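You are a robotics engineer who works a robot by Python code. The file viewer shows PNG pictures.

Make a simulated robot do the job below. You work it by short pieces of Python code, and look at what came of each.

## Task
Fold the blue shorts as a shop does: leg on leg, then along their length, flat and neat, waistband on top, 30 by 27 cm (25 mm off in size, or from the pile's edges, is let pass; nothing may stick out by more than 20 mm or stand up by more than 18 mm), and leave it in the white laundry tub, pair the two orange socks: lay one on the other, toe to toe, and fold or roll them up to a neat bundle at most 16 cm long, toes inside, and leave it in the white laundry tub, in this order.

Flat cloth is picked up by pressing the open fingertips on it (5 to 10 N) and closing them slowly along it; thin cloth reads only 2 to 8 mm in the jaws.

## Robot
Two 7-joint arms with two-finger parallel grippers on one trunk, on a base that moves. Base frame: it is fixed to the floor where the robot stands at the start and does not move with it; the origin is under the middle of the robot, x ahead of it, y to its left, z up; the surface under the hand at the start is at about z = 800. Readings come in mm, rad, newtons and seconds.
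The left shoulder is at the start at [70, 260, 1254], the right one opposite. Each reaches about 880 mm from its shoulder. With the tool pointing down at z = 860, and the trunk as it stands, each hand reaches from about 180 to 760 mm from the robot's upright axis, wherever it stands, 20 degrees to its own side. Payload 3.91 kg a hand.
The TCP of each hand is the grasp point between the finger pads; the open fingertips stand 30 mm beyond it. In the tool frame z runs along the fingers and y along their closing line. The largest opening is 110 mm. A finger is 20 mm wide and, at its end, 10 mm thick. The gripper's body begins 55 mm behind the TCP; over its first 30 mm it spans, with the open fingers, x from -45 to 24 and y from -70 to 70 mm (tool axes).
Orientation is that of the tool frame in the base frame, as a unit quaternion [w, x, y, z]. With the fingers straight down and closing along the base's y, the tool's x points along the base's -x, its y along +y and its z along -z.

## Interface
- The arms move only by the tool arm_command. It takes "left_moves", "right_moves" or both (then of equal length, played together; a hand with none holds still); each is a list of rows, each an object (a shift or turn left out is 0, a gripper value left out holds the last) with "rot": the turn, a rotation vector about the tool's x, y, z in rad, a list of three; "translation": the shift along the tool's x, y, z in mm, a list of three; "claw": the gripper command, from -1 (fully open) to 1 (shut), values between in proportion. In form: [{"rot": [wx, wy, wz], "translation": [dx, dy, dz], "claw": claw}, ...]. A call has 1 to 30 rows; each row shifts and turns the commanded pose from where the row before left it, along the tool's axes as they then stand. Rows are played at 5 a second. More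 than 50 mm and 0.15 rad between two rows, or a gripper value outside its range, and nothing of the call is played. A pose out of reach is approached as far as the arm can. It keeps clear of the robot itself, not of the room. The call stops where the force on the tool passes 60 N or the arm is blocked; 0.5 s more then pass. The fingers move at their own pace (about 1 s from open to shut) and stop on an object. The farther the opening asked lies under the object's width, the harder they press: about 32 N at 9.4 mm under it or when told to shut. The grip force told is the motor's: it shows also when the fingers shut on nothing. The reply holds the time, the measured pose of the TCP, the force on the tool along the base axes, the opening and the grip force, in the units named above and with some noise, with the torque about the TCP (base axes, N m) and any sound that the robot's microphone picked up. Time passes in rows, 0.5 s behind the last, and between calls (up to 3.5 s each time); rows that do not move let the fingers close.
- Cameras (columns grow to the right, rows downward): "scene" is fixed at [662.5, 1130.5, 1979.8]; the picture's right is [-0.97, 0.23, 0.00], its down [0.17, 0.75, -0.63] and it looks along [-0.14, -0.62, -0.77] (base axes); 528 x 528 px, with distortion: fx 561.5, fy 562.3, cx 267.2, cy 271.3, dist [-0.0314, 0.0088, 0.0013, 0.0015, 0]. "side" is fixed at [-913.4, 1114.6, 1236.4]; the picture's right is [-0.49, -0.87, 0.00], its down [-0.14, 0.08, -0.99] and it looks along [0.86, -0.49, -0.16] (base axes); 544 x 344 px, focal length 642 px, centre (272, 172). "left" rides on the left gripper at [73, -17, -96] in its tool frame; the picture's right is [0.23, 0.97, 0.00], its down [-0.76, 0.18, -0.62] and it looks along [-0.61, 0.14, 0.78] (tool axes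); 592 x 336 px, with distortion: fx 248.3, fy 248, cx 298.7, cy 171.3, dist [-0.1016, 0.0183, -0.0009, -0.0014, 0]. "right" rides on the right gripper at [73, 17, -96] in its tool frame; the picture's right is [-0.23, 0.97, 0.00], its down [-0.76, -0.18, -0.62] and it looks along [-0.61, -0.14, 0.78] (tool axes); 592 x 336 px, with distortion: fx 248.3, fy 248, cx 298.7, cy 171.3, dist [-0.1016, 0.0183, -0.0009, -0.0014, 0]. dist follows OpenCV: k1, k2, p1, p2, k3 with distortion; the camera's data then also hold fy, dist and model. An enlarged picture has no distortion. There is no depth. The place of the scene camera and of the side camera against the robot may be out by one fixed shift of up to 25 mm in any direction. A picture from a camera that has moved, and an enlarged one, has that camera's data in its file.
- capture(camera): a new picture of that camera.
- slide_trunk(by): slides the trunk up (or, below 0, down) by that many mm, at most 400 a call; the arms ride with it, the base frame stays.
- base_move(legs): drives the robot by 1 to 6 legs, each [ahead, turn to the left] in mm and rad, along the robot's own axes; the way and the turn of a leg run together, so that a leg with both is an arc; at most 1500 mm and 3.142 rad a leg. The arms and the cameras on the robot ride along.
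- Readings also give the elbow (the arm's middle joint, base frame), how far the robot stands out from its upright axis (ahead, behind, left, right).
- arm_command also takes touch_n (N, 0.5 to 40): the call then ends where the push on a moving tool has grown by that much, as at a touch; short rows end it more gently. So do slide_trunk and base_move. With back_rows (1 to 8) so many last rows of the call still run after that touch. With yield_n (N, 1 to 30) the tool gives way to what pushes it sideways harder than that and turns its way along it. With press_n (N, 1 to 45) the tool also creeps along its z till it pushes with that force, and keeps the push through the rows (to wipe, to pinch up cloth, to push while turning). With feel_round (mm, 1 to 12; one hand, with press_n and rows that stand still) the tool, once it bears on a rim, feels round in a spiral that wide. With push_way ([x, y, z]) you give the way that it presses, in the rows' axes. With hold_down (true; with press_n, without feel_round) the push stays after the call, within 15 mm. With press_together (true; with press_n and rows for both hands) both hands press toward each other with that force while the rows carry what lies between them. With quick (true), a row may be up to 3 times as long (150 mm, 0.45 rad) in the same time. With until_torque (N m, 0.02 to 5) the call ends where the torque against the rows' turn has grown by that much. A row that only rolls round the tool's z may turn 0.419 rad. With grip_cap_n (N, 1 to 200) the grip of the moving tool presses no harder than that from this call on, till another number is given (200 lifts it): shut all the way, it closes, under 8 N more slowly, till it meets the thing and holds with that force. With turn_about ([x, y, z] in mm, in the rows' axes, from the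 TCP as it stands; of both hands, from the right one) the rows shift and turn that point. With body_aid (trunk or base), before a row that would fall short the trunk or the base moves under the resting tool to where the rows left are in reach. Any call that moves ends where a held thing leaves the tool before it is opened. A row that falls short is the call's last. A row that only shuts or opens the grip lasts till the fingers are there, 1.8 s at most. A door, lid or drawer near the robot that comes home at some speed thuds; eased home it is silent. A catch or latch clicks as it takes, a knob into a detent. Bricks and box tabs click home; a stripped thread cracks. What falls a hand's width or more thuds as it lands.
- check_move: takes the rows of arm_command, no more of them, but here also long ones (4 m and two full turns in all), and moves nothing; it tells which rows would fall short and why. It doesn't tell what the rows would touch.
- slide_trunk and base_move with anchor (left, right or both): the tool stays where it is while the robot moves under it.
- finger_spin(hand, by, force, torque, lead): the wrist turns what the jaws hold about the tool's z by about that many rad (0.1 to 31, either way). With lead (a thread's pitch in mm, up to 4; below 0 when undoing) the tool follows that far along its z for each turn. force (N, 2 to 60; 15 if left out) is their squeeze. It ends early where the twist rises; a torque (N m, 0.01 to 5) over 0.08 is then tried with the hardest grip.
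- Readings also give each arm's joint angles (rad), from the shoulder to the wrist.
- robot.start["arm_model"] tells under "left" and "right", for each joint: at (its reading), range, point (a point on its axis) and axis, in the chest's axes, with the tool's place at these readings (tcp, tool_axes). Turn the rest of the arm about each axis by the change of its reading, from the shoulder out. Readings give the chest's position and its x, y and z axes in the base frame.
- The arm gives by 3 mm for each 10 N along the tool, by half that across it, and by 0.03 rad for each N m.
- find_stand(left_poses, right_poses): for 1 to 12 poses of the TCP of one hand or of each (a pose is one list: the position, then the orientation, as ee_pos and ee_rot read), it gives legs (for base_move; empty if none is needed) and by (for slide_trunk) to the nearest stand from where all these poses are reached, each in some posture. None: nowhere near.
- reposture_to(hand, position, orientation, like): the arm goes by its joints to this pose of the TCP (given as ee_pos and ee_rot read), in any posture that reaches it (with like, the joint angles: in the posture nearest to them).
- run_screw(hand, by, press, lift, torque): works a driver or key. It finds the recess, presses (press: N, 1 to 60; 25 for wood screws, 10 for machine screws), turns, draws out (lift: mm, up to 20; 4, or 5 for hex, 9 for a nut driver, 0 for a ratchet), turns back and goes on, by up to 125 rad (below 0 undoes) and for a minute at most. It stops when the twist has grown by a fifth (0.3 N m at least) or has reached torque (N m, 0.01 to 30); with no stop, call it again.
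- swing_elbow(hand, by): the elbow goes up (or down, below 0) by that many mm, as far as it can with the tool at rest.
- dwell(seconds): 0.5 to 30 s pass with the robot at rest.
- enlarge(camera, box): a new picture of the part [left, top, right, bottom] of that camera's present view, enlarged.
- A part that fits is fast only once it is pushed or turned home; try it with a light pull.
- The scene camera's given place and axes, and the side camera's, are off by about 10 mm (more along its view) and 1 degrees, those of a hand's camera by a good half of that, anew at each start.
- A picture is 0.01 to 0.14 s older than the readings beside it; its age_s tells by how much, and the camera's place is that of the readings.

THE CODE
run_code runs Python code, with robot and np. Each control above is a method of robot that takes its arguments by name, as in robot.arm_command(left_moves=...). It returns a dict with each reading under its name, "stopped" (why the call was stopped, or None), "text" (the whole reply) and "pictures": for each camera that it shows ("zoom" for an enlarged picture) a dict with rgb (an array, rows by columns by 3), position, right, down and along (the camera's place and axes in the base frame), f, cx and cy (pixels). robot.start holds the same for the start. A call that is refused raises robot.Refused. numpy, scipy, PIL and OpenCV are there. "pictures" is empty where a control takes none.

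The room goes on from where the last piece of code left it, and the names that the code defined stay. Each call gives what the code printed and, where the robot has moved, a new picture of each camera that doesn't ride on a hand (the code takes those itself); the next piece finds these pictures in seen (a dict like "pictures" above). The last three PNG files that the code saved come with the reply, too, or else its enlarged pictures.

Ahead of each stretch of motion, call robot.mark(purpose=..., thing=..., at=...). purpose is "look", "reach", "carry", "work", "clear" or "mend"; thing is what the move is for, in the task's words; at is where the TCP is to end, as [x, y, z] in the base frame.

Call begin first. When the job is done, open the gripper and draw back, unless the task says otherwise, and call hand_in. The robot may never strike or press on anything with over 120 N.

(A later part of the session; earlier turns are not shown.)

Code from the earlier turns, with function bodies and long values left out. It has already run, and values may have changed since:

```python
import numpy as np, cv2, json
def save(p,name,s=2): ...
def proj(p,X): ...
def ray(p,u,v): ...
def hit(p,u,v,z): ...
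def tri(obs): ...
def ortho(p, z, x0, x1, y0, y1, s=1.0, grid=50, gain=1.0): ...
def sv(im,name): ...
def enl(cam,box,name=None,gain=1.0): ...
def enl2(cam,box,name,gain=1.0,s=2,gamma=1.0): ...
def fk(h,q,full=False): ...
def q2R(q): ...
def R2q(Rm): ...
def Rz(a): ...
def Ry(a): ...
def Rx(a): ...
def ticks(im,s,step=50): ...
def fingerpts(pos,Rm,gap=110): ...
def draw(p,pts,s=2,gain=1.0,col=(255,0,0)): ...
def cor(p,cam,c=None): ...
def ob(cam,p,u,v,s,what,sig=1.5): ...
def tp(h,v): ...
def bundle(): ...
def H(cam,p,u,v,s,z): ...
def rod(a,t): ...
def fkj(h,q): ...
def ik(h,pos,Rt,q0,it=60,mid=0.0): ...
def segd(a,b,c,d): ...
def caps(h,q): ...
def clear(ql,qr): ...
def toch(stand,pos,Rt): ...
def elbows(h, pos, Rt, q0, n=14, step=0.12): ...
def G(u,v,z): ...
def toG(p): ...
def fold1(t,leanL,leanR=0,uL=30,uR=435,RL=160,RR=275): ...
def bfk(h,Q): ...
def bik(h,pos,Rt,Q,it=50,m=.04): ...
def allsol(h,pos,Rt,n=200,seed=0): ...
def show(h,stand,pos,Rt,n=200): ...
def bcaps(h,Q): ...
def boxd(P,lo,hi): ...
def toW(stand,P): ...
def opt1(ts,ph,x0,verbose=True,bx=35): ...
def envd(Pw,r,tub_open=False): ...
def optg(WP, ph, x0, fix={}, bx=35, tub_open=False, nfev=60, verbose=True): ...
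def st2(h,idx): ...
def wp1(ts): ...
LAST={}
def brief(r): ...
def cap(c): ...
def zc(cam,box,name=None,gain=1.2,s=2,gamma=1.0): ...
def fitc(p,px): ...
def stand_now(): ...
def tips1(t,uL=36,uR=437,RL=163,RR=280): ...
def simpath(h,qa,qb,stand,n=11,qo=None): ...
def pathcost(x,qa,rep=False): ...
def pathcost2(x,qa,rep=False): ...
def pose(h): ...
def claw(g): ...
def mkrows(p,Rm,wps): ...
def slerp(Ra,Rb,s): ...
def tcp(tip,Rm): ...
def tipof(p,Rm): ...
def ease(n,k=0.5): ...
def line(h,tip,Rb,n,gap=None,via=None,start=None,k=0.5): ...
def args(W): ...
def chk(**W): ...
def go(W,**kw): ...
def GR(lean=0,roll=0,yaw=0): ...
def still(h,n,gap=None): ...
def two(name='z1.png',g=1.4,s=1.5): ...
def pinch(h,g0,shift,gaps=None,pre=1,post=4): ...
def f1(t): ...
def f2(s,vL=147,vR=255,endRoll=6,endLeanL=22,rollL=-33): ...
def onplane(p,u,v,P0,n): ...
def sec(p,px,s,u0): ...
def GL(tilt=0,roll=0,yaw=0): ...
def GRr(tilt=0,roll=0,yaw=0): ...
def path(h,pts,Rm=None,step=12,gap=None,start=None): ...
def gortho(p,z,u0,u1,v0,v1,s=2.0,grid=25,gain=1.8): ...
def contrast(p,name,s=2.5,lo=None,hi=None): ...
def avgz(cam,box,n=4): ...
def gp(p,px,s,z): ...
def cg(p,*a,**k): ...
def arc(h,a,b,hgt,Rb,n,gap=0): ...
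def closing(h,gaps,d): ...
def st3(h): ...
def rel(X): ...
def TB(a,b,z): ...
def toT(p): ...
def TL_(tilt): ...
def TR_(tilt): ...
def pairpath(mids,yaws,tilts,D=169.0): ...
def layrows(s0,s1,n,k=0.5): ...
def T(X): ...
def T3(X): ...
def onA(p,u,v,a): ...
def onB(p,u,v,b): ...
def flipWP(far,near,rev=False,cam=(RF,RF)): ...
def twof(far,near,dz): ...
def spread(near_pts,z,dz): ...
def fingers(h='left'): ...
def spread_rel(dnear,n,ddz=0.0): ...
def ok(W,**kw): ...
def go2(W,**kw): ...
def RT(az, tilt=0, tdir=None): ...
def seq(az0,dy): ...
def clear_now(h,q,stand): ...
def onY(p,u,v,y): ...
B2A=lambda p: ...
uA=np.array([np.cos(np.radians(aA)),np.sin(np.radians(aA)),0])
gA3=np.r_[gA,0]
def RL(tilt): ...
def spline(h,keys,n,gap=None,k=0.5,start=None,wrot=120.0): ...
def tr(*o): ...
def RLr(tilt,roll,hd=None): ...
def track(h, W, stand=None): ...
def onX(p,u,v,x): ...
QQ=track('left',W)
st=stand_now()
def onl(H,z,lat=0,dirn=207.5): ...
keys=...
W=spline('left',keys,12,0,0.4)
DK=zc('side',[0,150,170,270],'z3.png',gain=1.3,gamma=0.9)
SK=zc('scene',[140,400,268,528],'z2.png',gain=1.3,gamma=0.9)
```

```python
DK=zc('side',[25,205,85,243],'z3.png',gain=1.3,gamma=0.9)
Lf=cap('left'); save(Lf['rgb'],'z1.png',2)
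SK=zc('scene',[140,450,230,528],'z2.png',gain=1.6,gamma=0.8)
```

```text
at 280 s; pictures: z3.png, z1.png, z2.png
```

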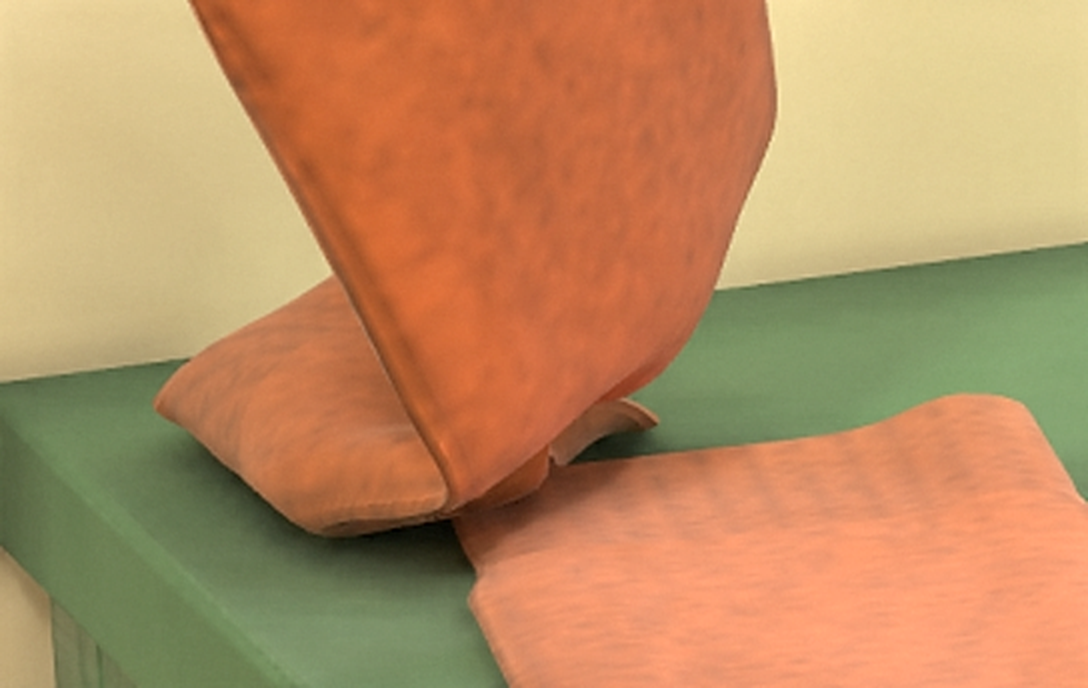

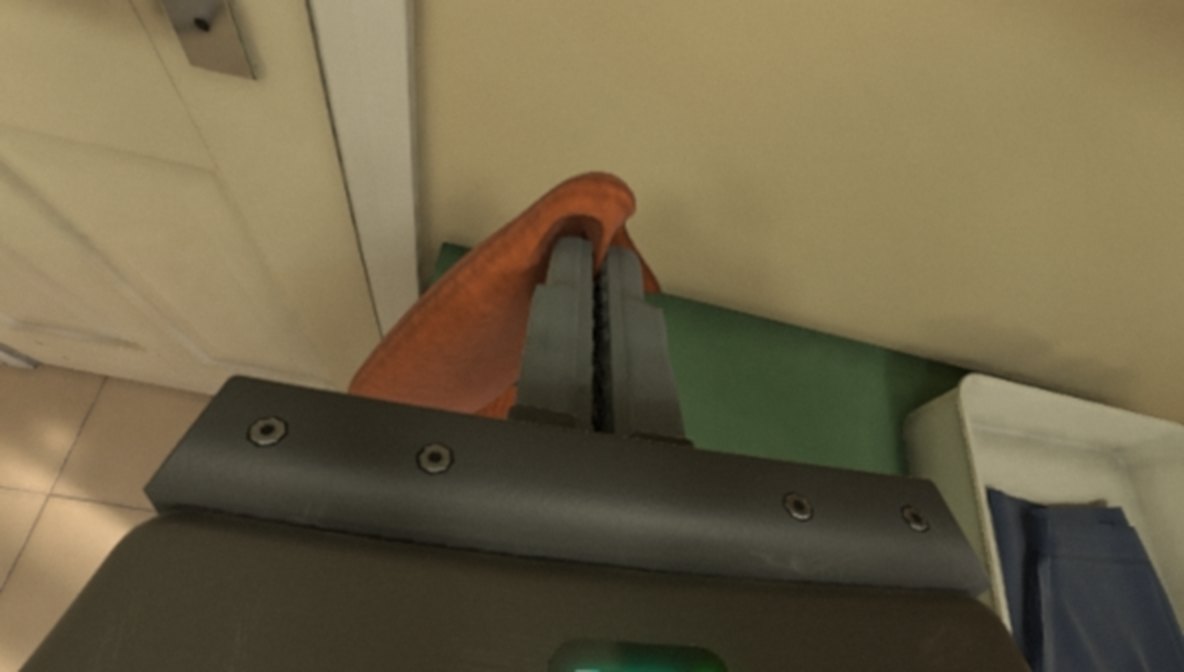

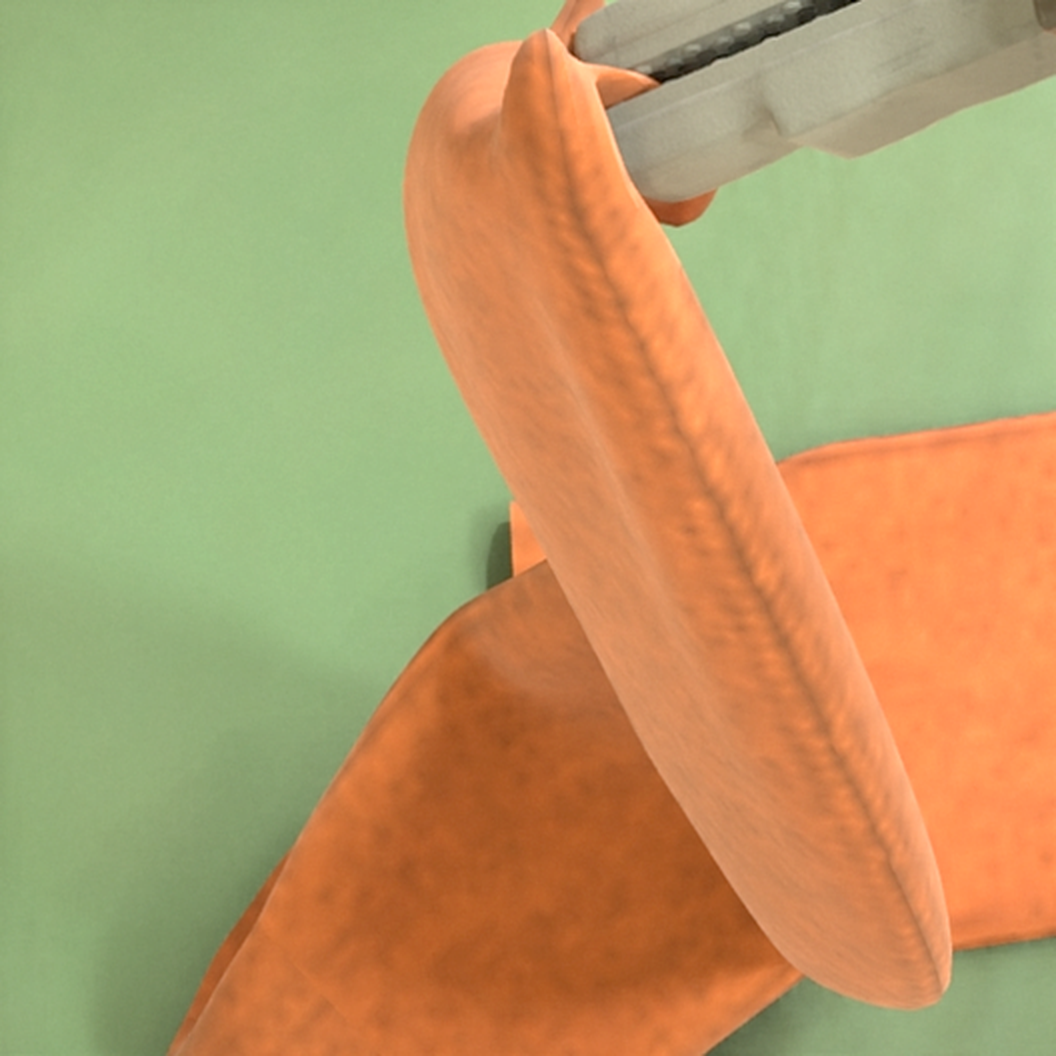

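```python
for nm,uv in[('flap near',(550,462)),('flap far',(660,422)),('fold near',(325,535)),('fold far',(155,410)),('outer edge low',(450,505)),('A cuff outer',(455,520))]:
    print(nm,[np.round(hit(DK,uv[0]/2,uv[1]/2,z)) for z in(802,808,815)])
for uv in[(170,1050),(210,965),(280,865),(460,610),(800,975),(710,1050)]: print(uv,[np.round(hit(SK,uv[0]/2,uv[1]/2,z)) for z in(803,820,860)])
print(tr((DK,775,120),(SK,460,610)))
```

```text
flap near [array([773., 786., 802.]), array([749., 791., 808.]), array([722., 796., 815.])]
flap far [array([789., 768., 802.]), array([765., 772., 808.]), array([737., 778., 815.])]
fold near [array([748., 822., 802.]), array([724., 826., 808.]), array([697., 831., 815.])]
fold far [array([833., 830., 802.]), array([808., 834., 808.]), array([779., 838., 815.])]
outer edge low [array([756., 804., 802.]), array([732., 808., 808.]), array([705., 813., 815.])]
A cuff outer [array([747., 805., 802.]), array([724., 809., 808.]), array([696., 814., 815.])]
(170, 1050) [array([823., 801., 803.]), array([820., 806., 820.]), array([815., 817., 860.])]
(210, 965) [array([815., 789., 803.]), array([812., 794., 820.]), array([807., 806., 860.])]
(280, 865) [array([801., 775., 803.]), array([799., 780., 820.]), array([794., 793., 860.])]
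(460, 610) [array([766., 740., 803.]), array([765., 746., 820.]), array([761., 759., 860.])]
(800, 975) [array([717., 812., 803.]), array([717., 817., 820.]), array([715., 828., 860.])]
(710, 1050) [array([734., 821., 803.]), array([733., 825., 820.]), array([730., 836., 860.])]
(array([762., 755., 851.]), [0.6, 0.6])
at 280 s; pictures: none, as the robot has not moved
```

```python
robot.mark(purpose="mend",thing="orange sock: free the tucked cuff",at=[float(v) for v in tcp((784,826,1146),RLr(70,-90,-1))])
keys=[((735,775,1120),RLr(67,-90,0)),((765,805,1152),RLr(70,-90,0)),((784,826,1148),RLr(71,-90,0))]
W=spline('left',keys,12,0,0.6)
r=go2({'left':W})
DK=zc('side',[0,150,170,270],'z3.png',gain=1.3,gamma=0.9)
SK=zc('scene',[110,400,238,528],'z2.png',gain=1.3,gamma=0.9)
```

```text
t 283.1 stopped: None
left tip [ 783.8  825.5 1148.7] z [ 0.94 -0.   -0.33] y [ 0. -1.  0.] F [-0.2, 0.2, 0.2] gap 2.7 32.8 q [-0.01  1.23  0.53  0.51 -0.66  0.34 -2.44] elb [351.0, 643.0, 1295.0]
right tip [ 261.7 -324.7 1195.2] z [ 0. -0. -1.] y [-0.79  0.62 -0.  ] F [-0.1, -0.3, -0.3] gap 48.4 0.1 q [ 2.11  0.75 -2.04  2.22 -1.27  0.26  1.63] elb [79.0, -469.0, 1548.0]
base [-3.1, 126.3, -0.449] chest [-3.2, 123.2, 1407.5]
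["left joints allow a turn about the tool's z of: [1.745, -5.76]", 'stops so far: 3']
at 285 s; pictures: scene, side, z3.png, z2.png
```

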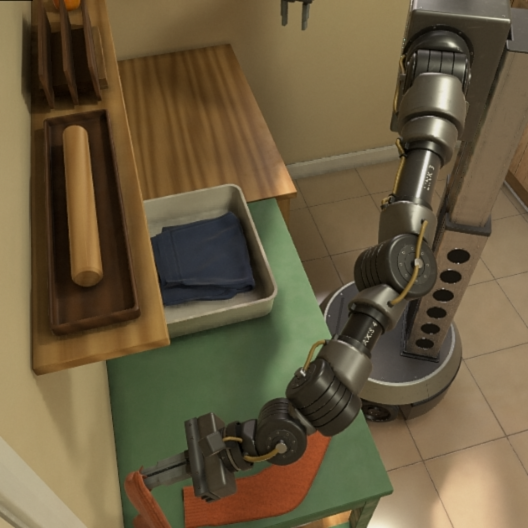

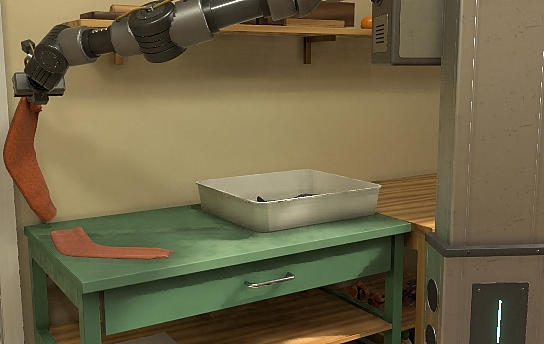

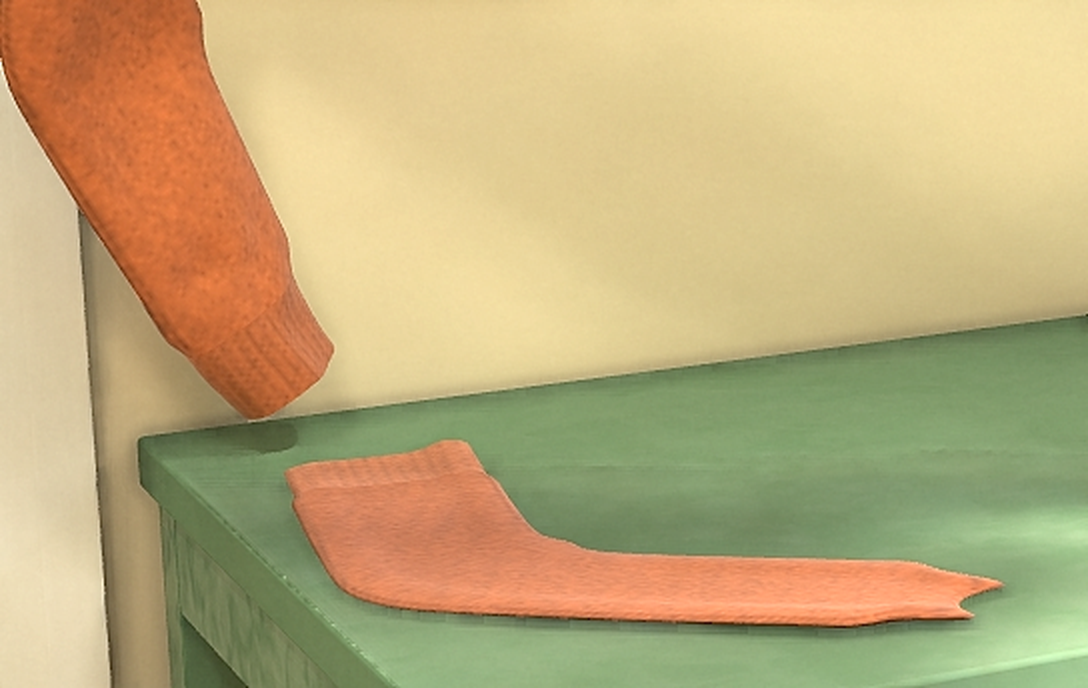

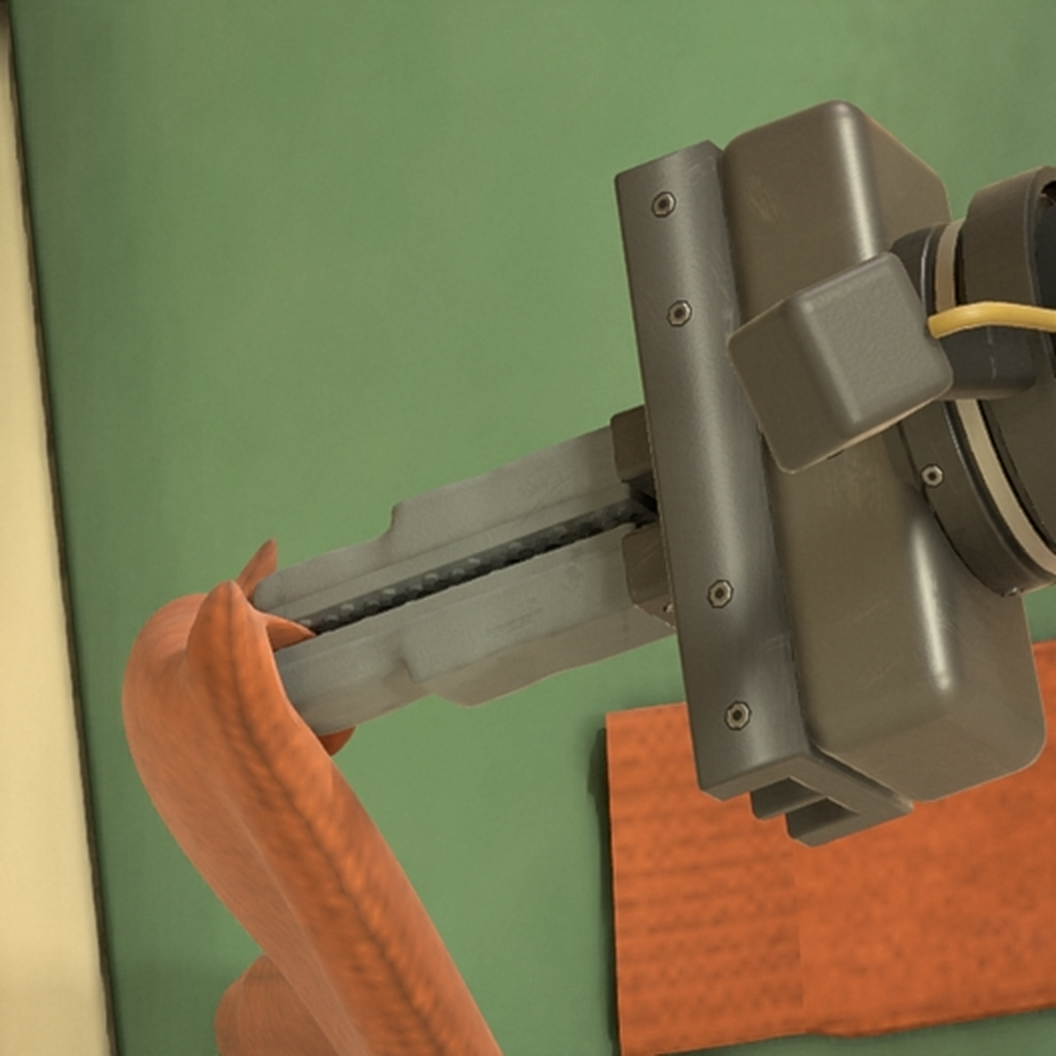

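```python
DK=zc('side',[15,185,85,230],'z3.png',gain=1.3,gamma=0.9)
DK0=zc('side',[0,150,170,270],None)
print([np.round(onX(DK0,257/2,418/2,x)) for x in(770,785,800,815)],tr((DK0,333,350),(SK,217,1015)))
```

```text
[array([770., 812., 826.]), array([785., 809., 823.]), array([800., 807., 819.]), array([815., 804., 815.])] (array([850., 772., 833.]), [10.6, 10.6])
at 286 s; pictures: z3.png
```

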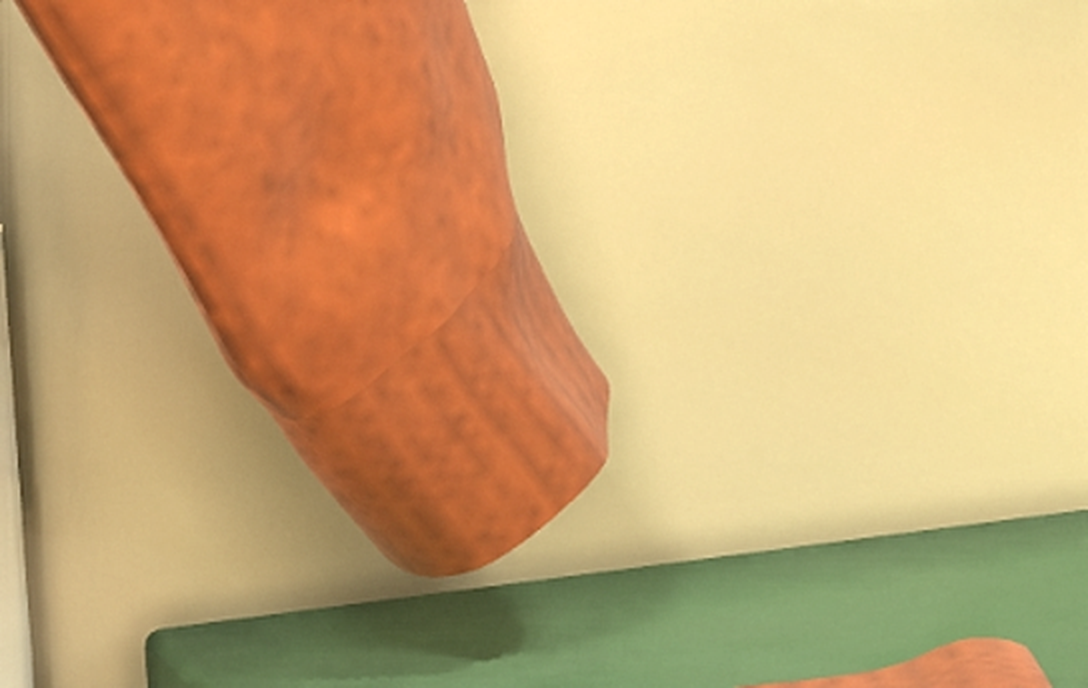

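```python
robot.mark(purpose="carry",thing="orange sock, turned over onto the other",at=[float(v) for v in tcp(gA3+uA*17+[0,0,815],RL(20))])
keys=[((785,827,1132),RLr(71,-90,0)),((768,819,1122),RLr(70,-90,0)),((738,804,1113),RLr(68,-90,0)),((705,787,1096),RLr(66,-88,2))]
W=spline('left',keys,11,0,0.4)
r=go2({'left':W})
DK=zc('side',[0,150,170,270],'z3.png',gain=1.3,gamma=0.9)
SK=zc('scene',[140,400,268,528],'z2.png',gain=1.3,gamma=0.9)
```

```text
t 289.1 stopped: None
left tip [ 704.5  786.2 1096.7] z [ 0.91  0.03 -0.41] y [ 0.05 -1.    0.03] F [-0.3, 0.1, 0.5] gap 2.7 31.4 q [-0.45  0.92  1.02  1.13 -0.7  -0.02 -2.33] elb [239.0, 646.0, 1212.0]
right tip [ 261.5 -324.6 1195.3] z [ 0. -0. -1.] y [-0.79  0.62 -0.  ] F [-0.1, -0.4, -0.2] gap 48.4 0.0 q [ 2.11  0.75 -2.04  2.22 -1.27  0.26  1.63] elb [79.0, -469.0, 1548.0]
base [-3.1, 126.3, -0.449] chest [-3.5, 123.2, 1407.5]
["left joints allow a turn about the tool's z of: [1.396, -6.283]", 'stops so far: 3']
at 290 s; pictures: scene, side, z3.png, z2.png
```

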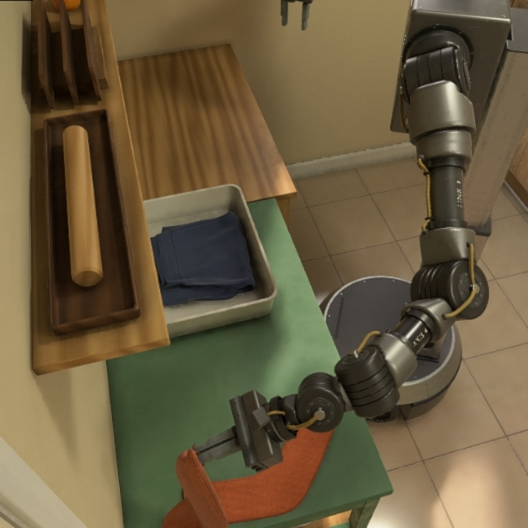

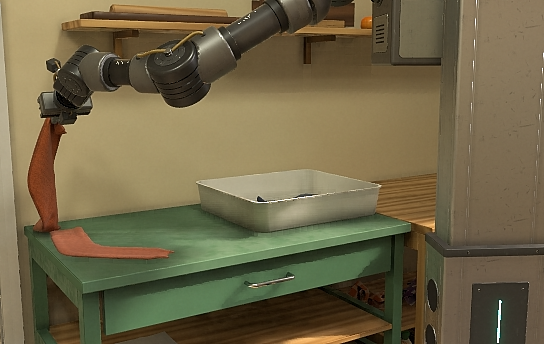

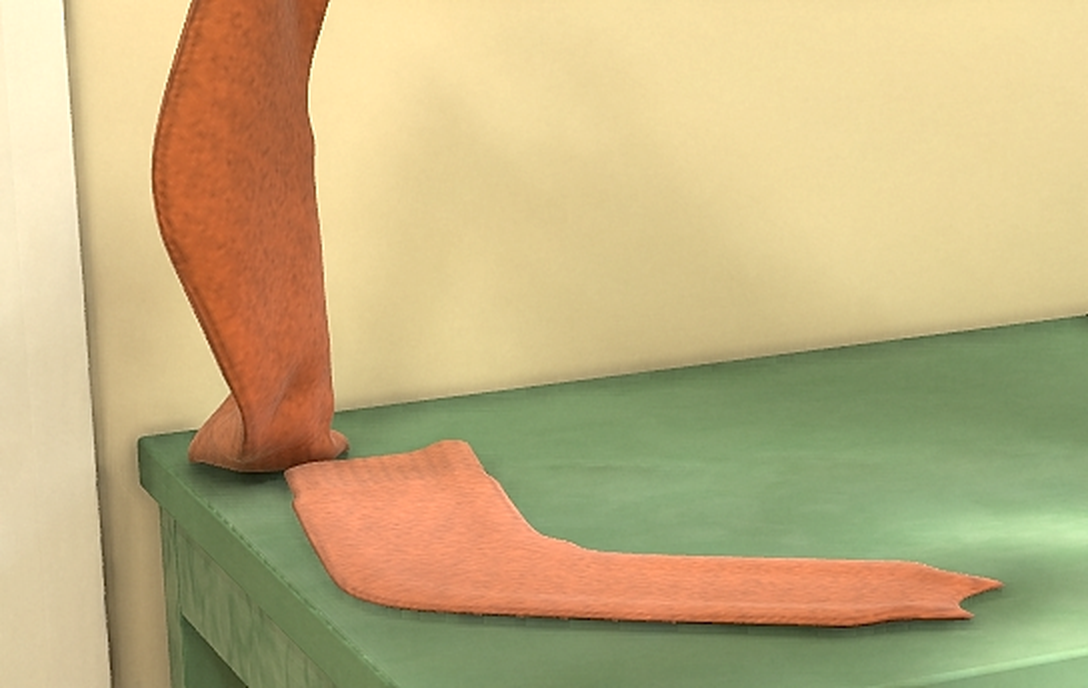

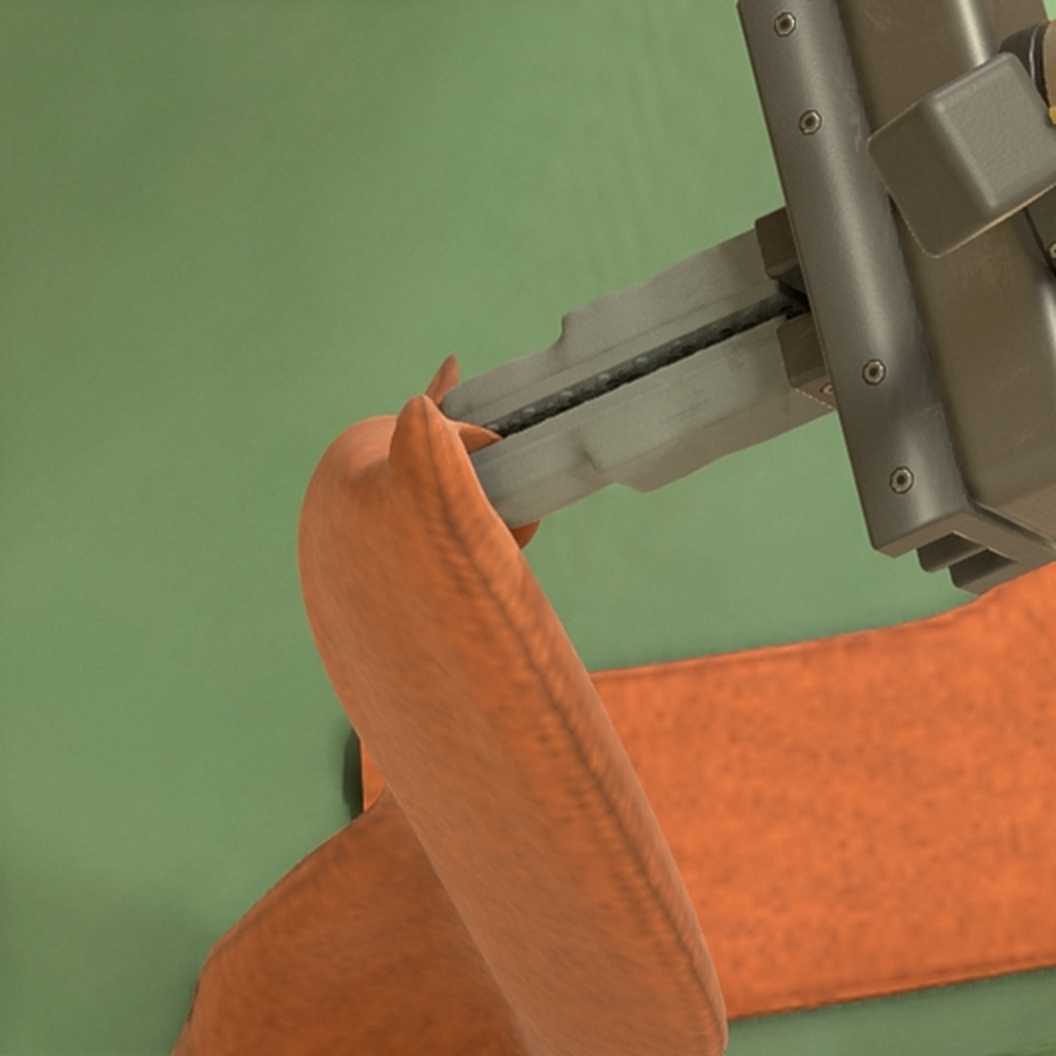

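```python
DK=zc('side',[20,200,80,238],'z3.png',gain=1.5,gamma=0.8)
SK=zc('scene',[150,478,200,528],'z2.png',gain=1.8,gamma=0.8)
```

```text
at 290 s; pictures: z3.png, z2.png
```

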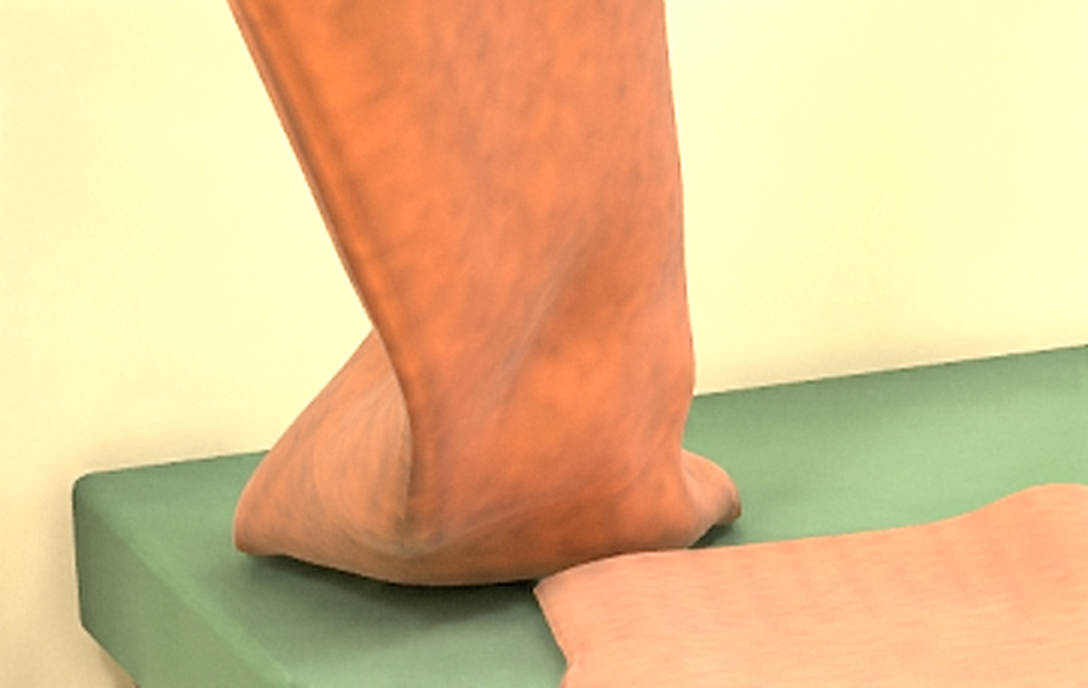

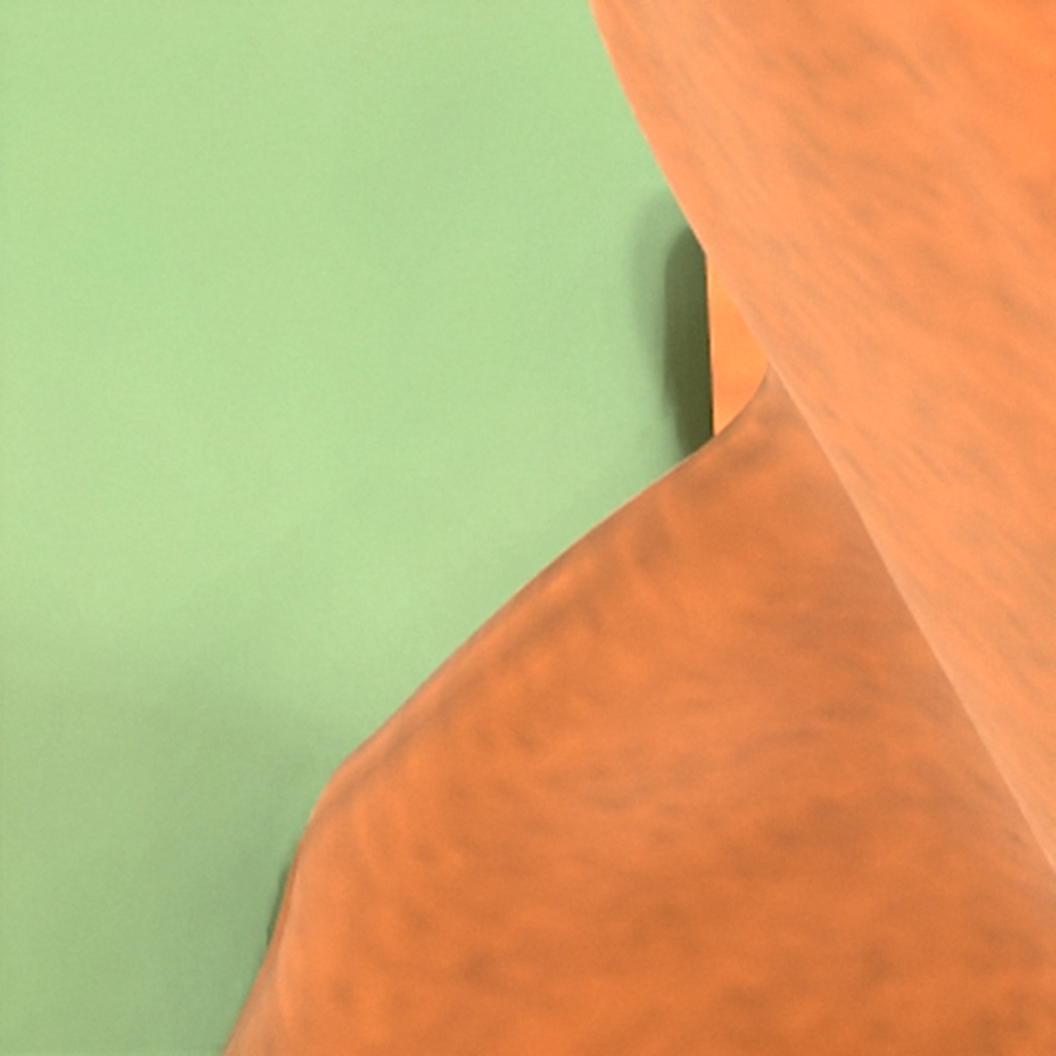

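```python
import inspect
a=zc('side',[0,130,200,280],'z1.png',1.3,2)
b=zc('scene',[140,300,388,528],'z2.png',1.2,2)
c=cap('left'); save(np.clip(c['rgb']*1.3,0,255).astype(np.uint8),'z3.png',2)
print(a['rgb'].shape,b['rgb'].shape)
print(fingers(), LAST['left_finger_gap'])
```

```text
(344, 544, 3) (528, 528, 3)
(array([ 704.76985802,  779.84151094, 1096.86229446]), array([ 704.19452993,  792.52297411, 1096.48881179])) 2.7
at 290 s; pictures: z1.png, z2.png, z3.png
```

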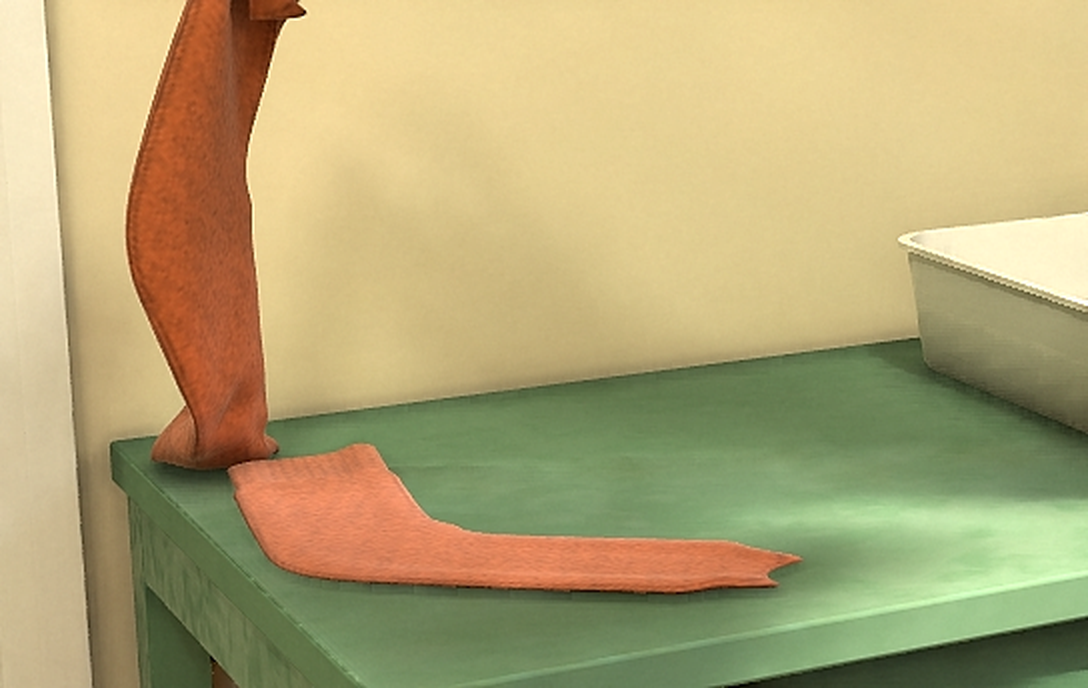

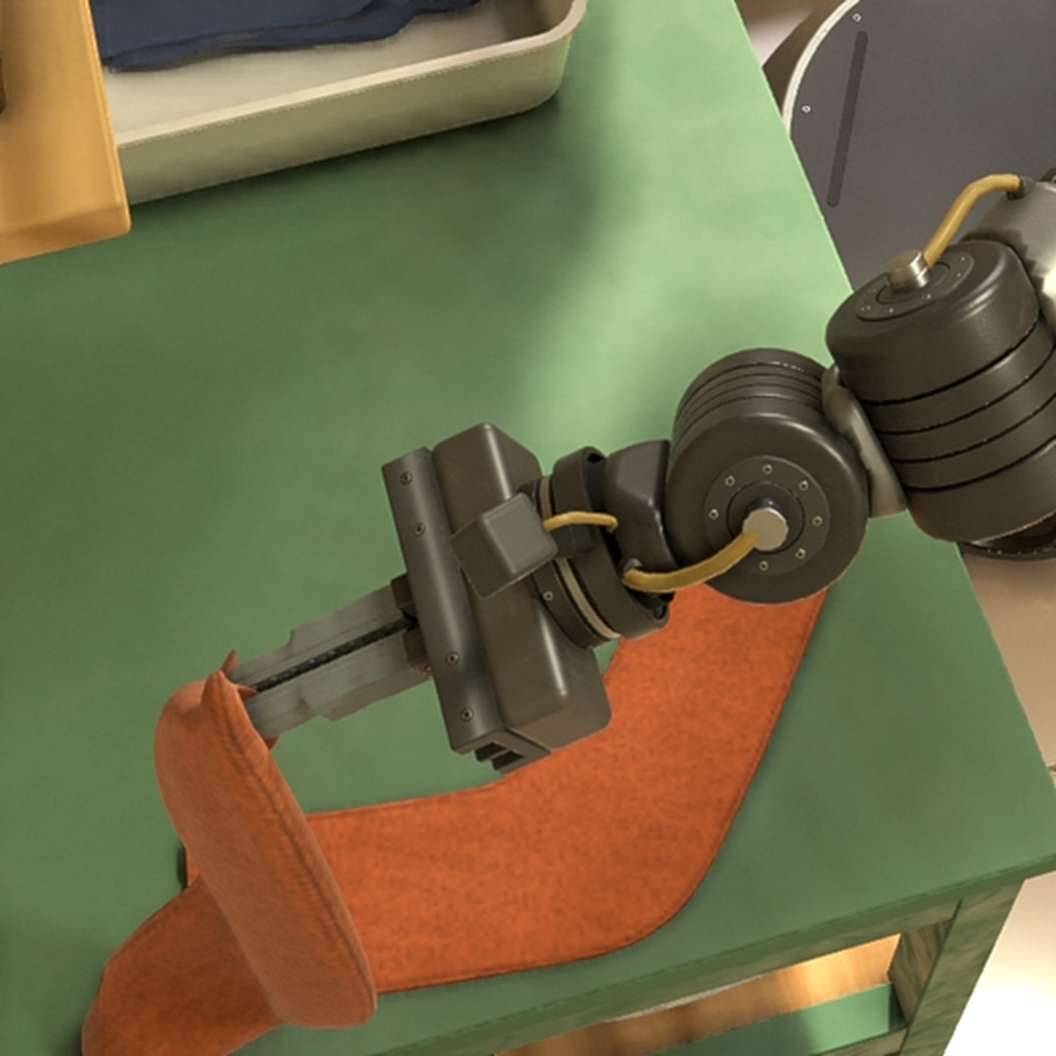

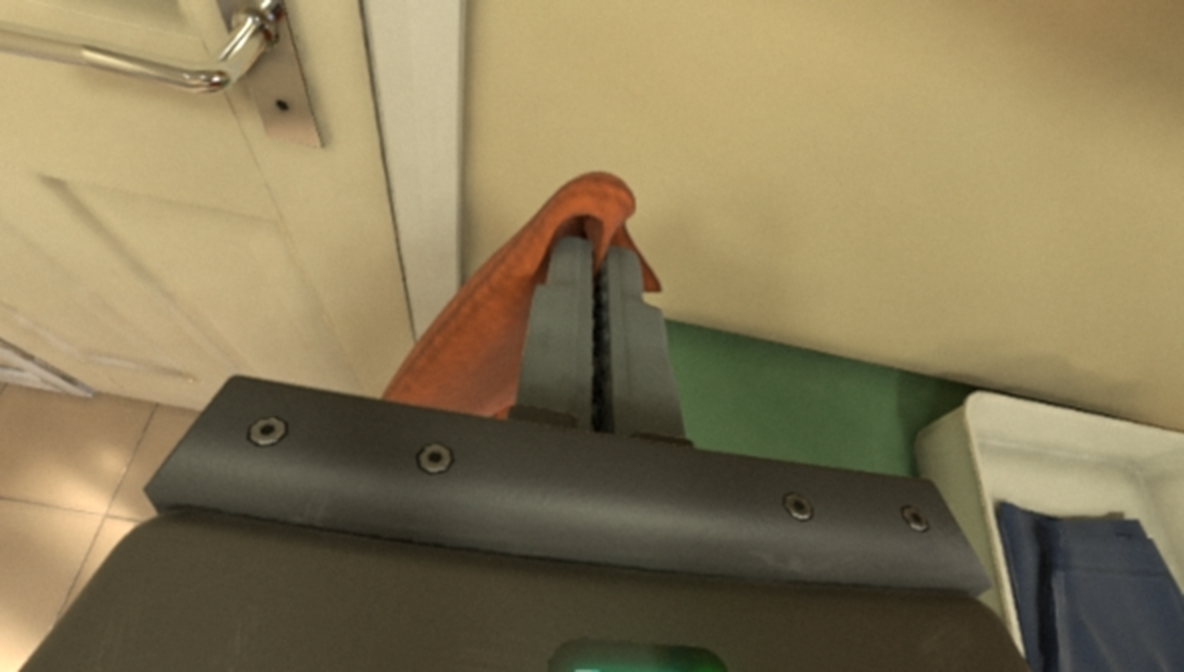

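```python
a=zc('side',[15,190,95,245],'z1.png',1.4,2)
b=zc('scene',[140,420,248,528],'z2.png',1.4,2)
s=cap('scene'); save(s,'z3.png',2)
```

```text
at 290 s; pictures: z1.png, z2.png, z3.png
```

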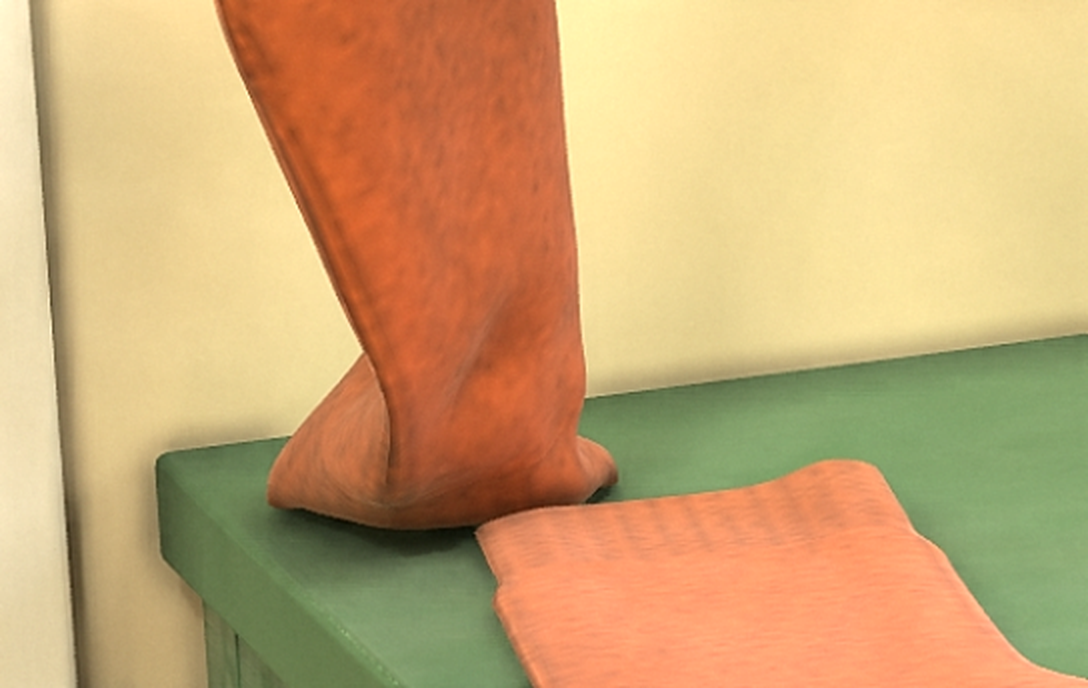

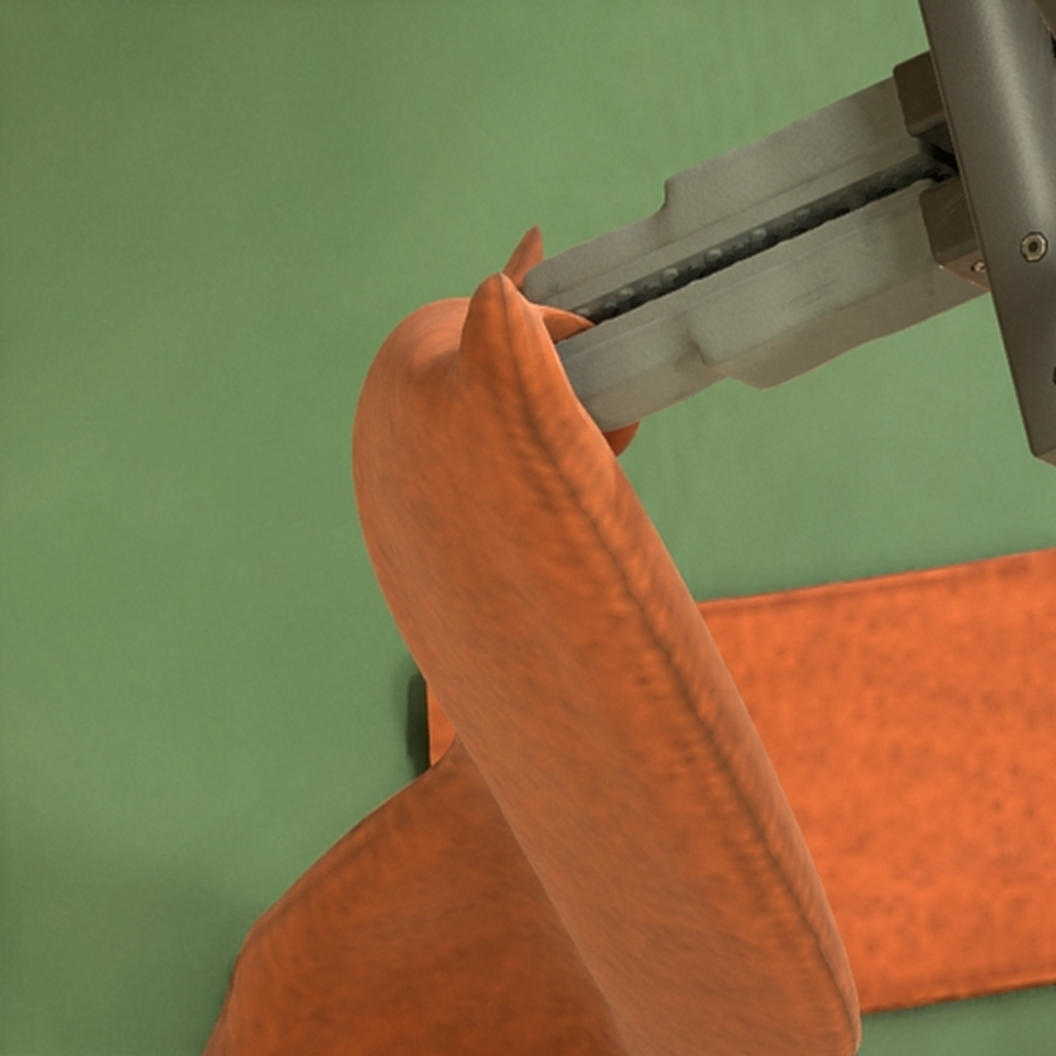

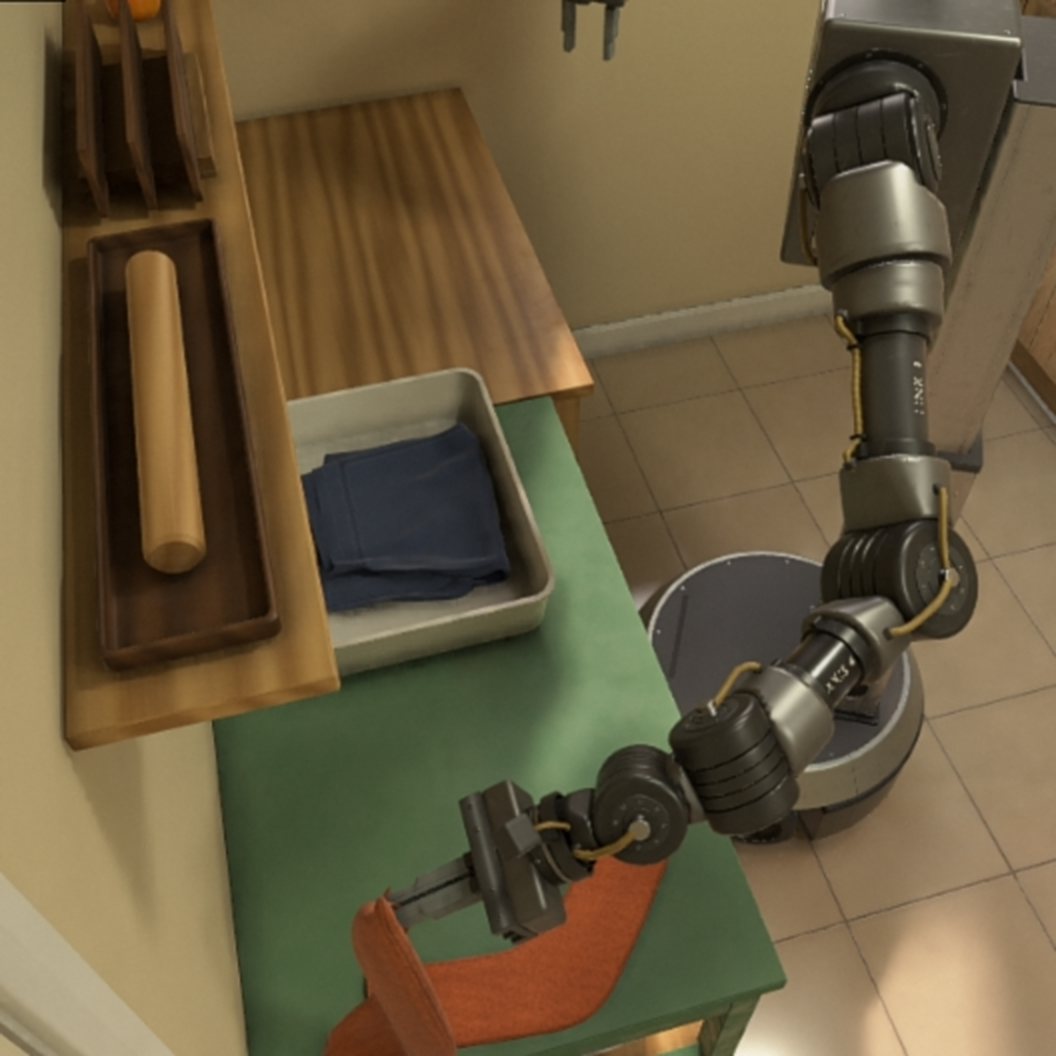

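```python
robot.mark(purpose='carry',thing='orange sock, laid on the other one toe to toe',at=[441,636,841])
W={'left':spline('left',[((630,750,1052),RLr(57,-55,13))],9,k=0.5)}
r=go2(W)
a=zc('side',[0,150,170,270],'z1.png',1.3,2)
b=zc('scene',[140,360,308,528],'z2.png',1.3,2)
c=cap('left'); save(np.clip(c['rgb']*1.3,0,255).astype(np.uint8),'z3.png',2)
```

```text
t 291.9 stopped: None
left tip [ 629.8  749.  1052.4] z [ 0.82  0.19 -0.55] y [ 0.49 -0.73  0.47] F [0.1, 0.5, 0.6] gap 2.7 32.3 q [-0.4   0.62  1.18  1.54 -0.83 -0.51 -1.7 ] elb [184.0, 593.0, 1137.0]
right tip [ 261.4 -324.6 1195.3] z [ 0. -0. -1.] y [-0.79  0.62 -0.  ] F [-0.1, -0.3, -0.2] gap 48.4 0.0 q [ 2.11  0.75 -2.04  2.22 -1.27  0.26  1.63] elb [80.0, -469.0, 1549.0]
base [-3.1, 126.3, -0.451] chest [-3.5, 123.2, 1408.1]
["left joints allow a turn about the tool's z of: [1.92, -6.283]", 'stops so far: 3']
at 292 s; pictures: scene, side, z1.png, z2.png, z3.png
```

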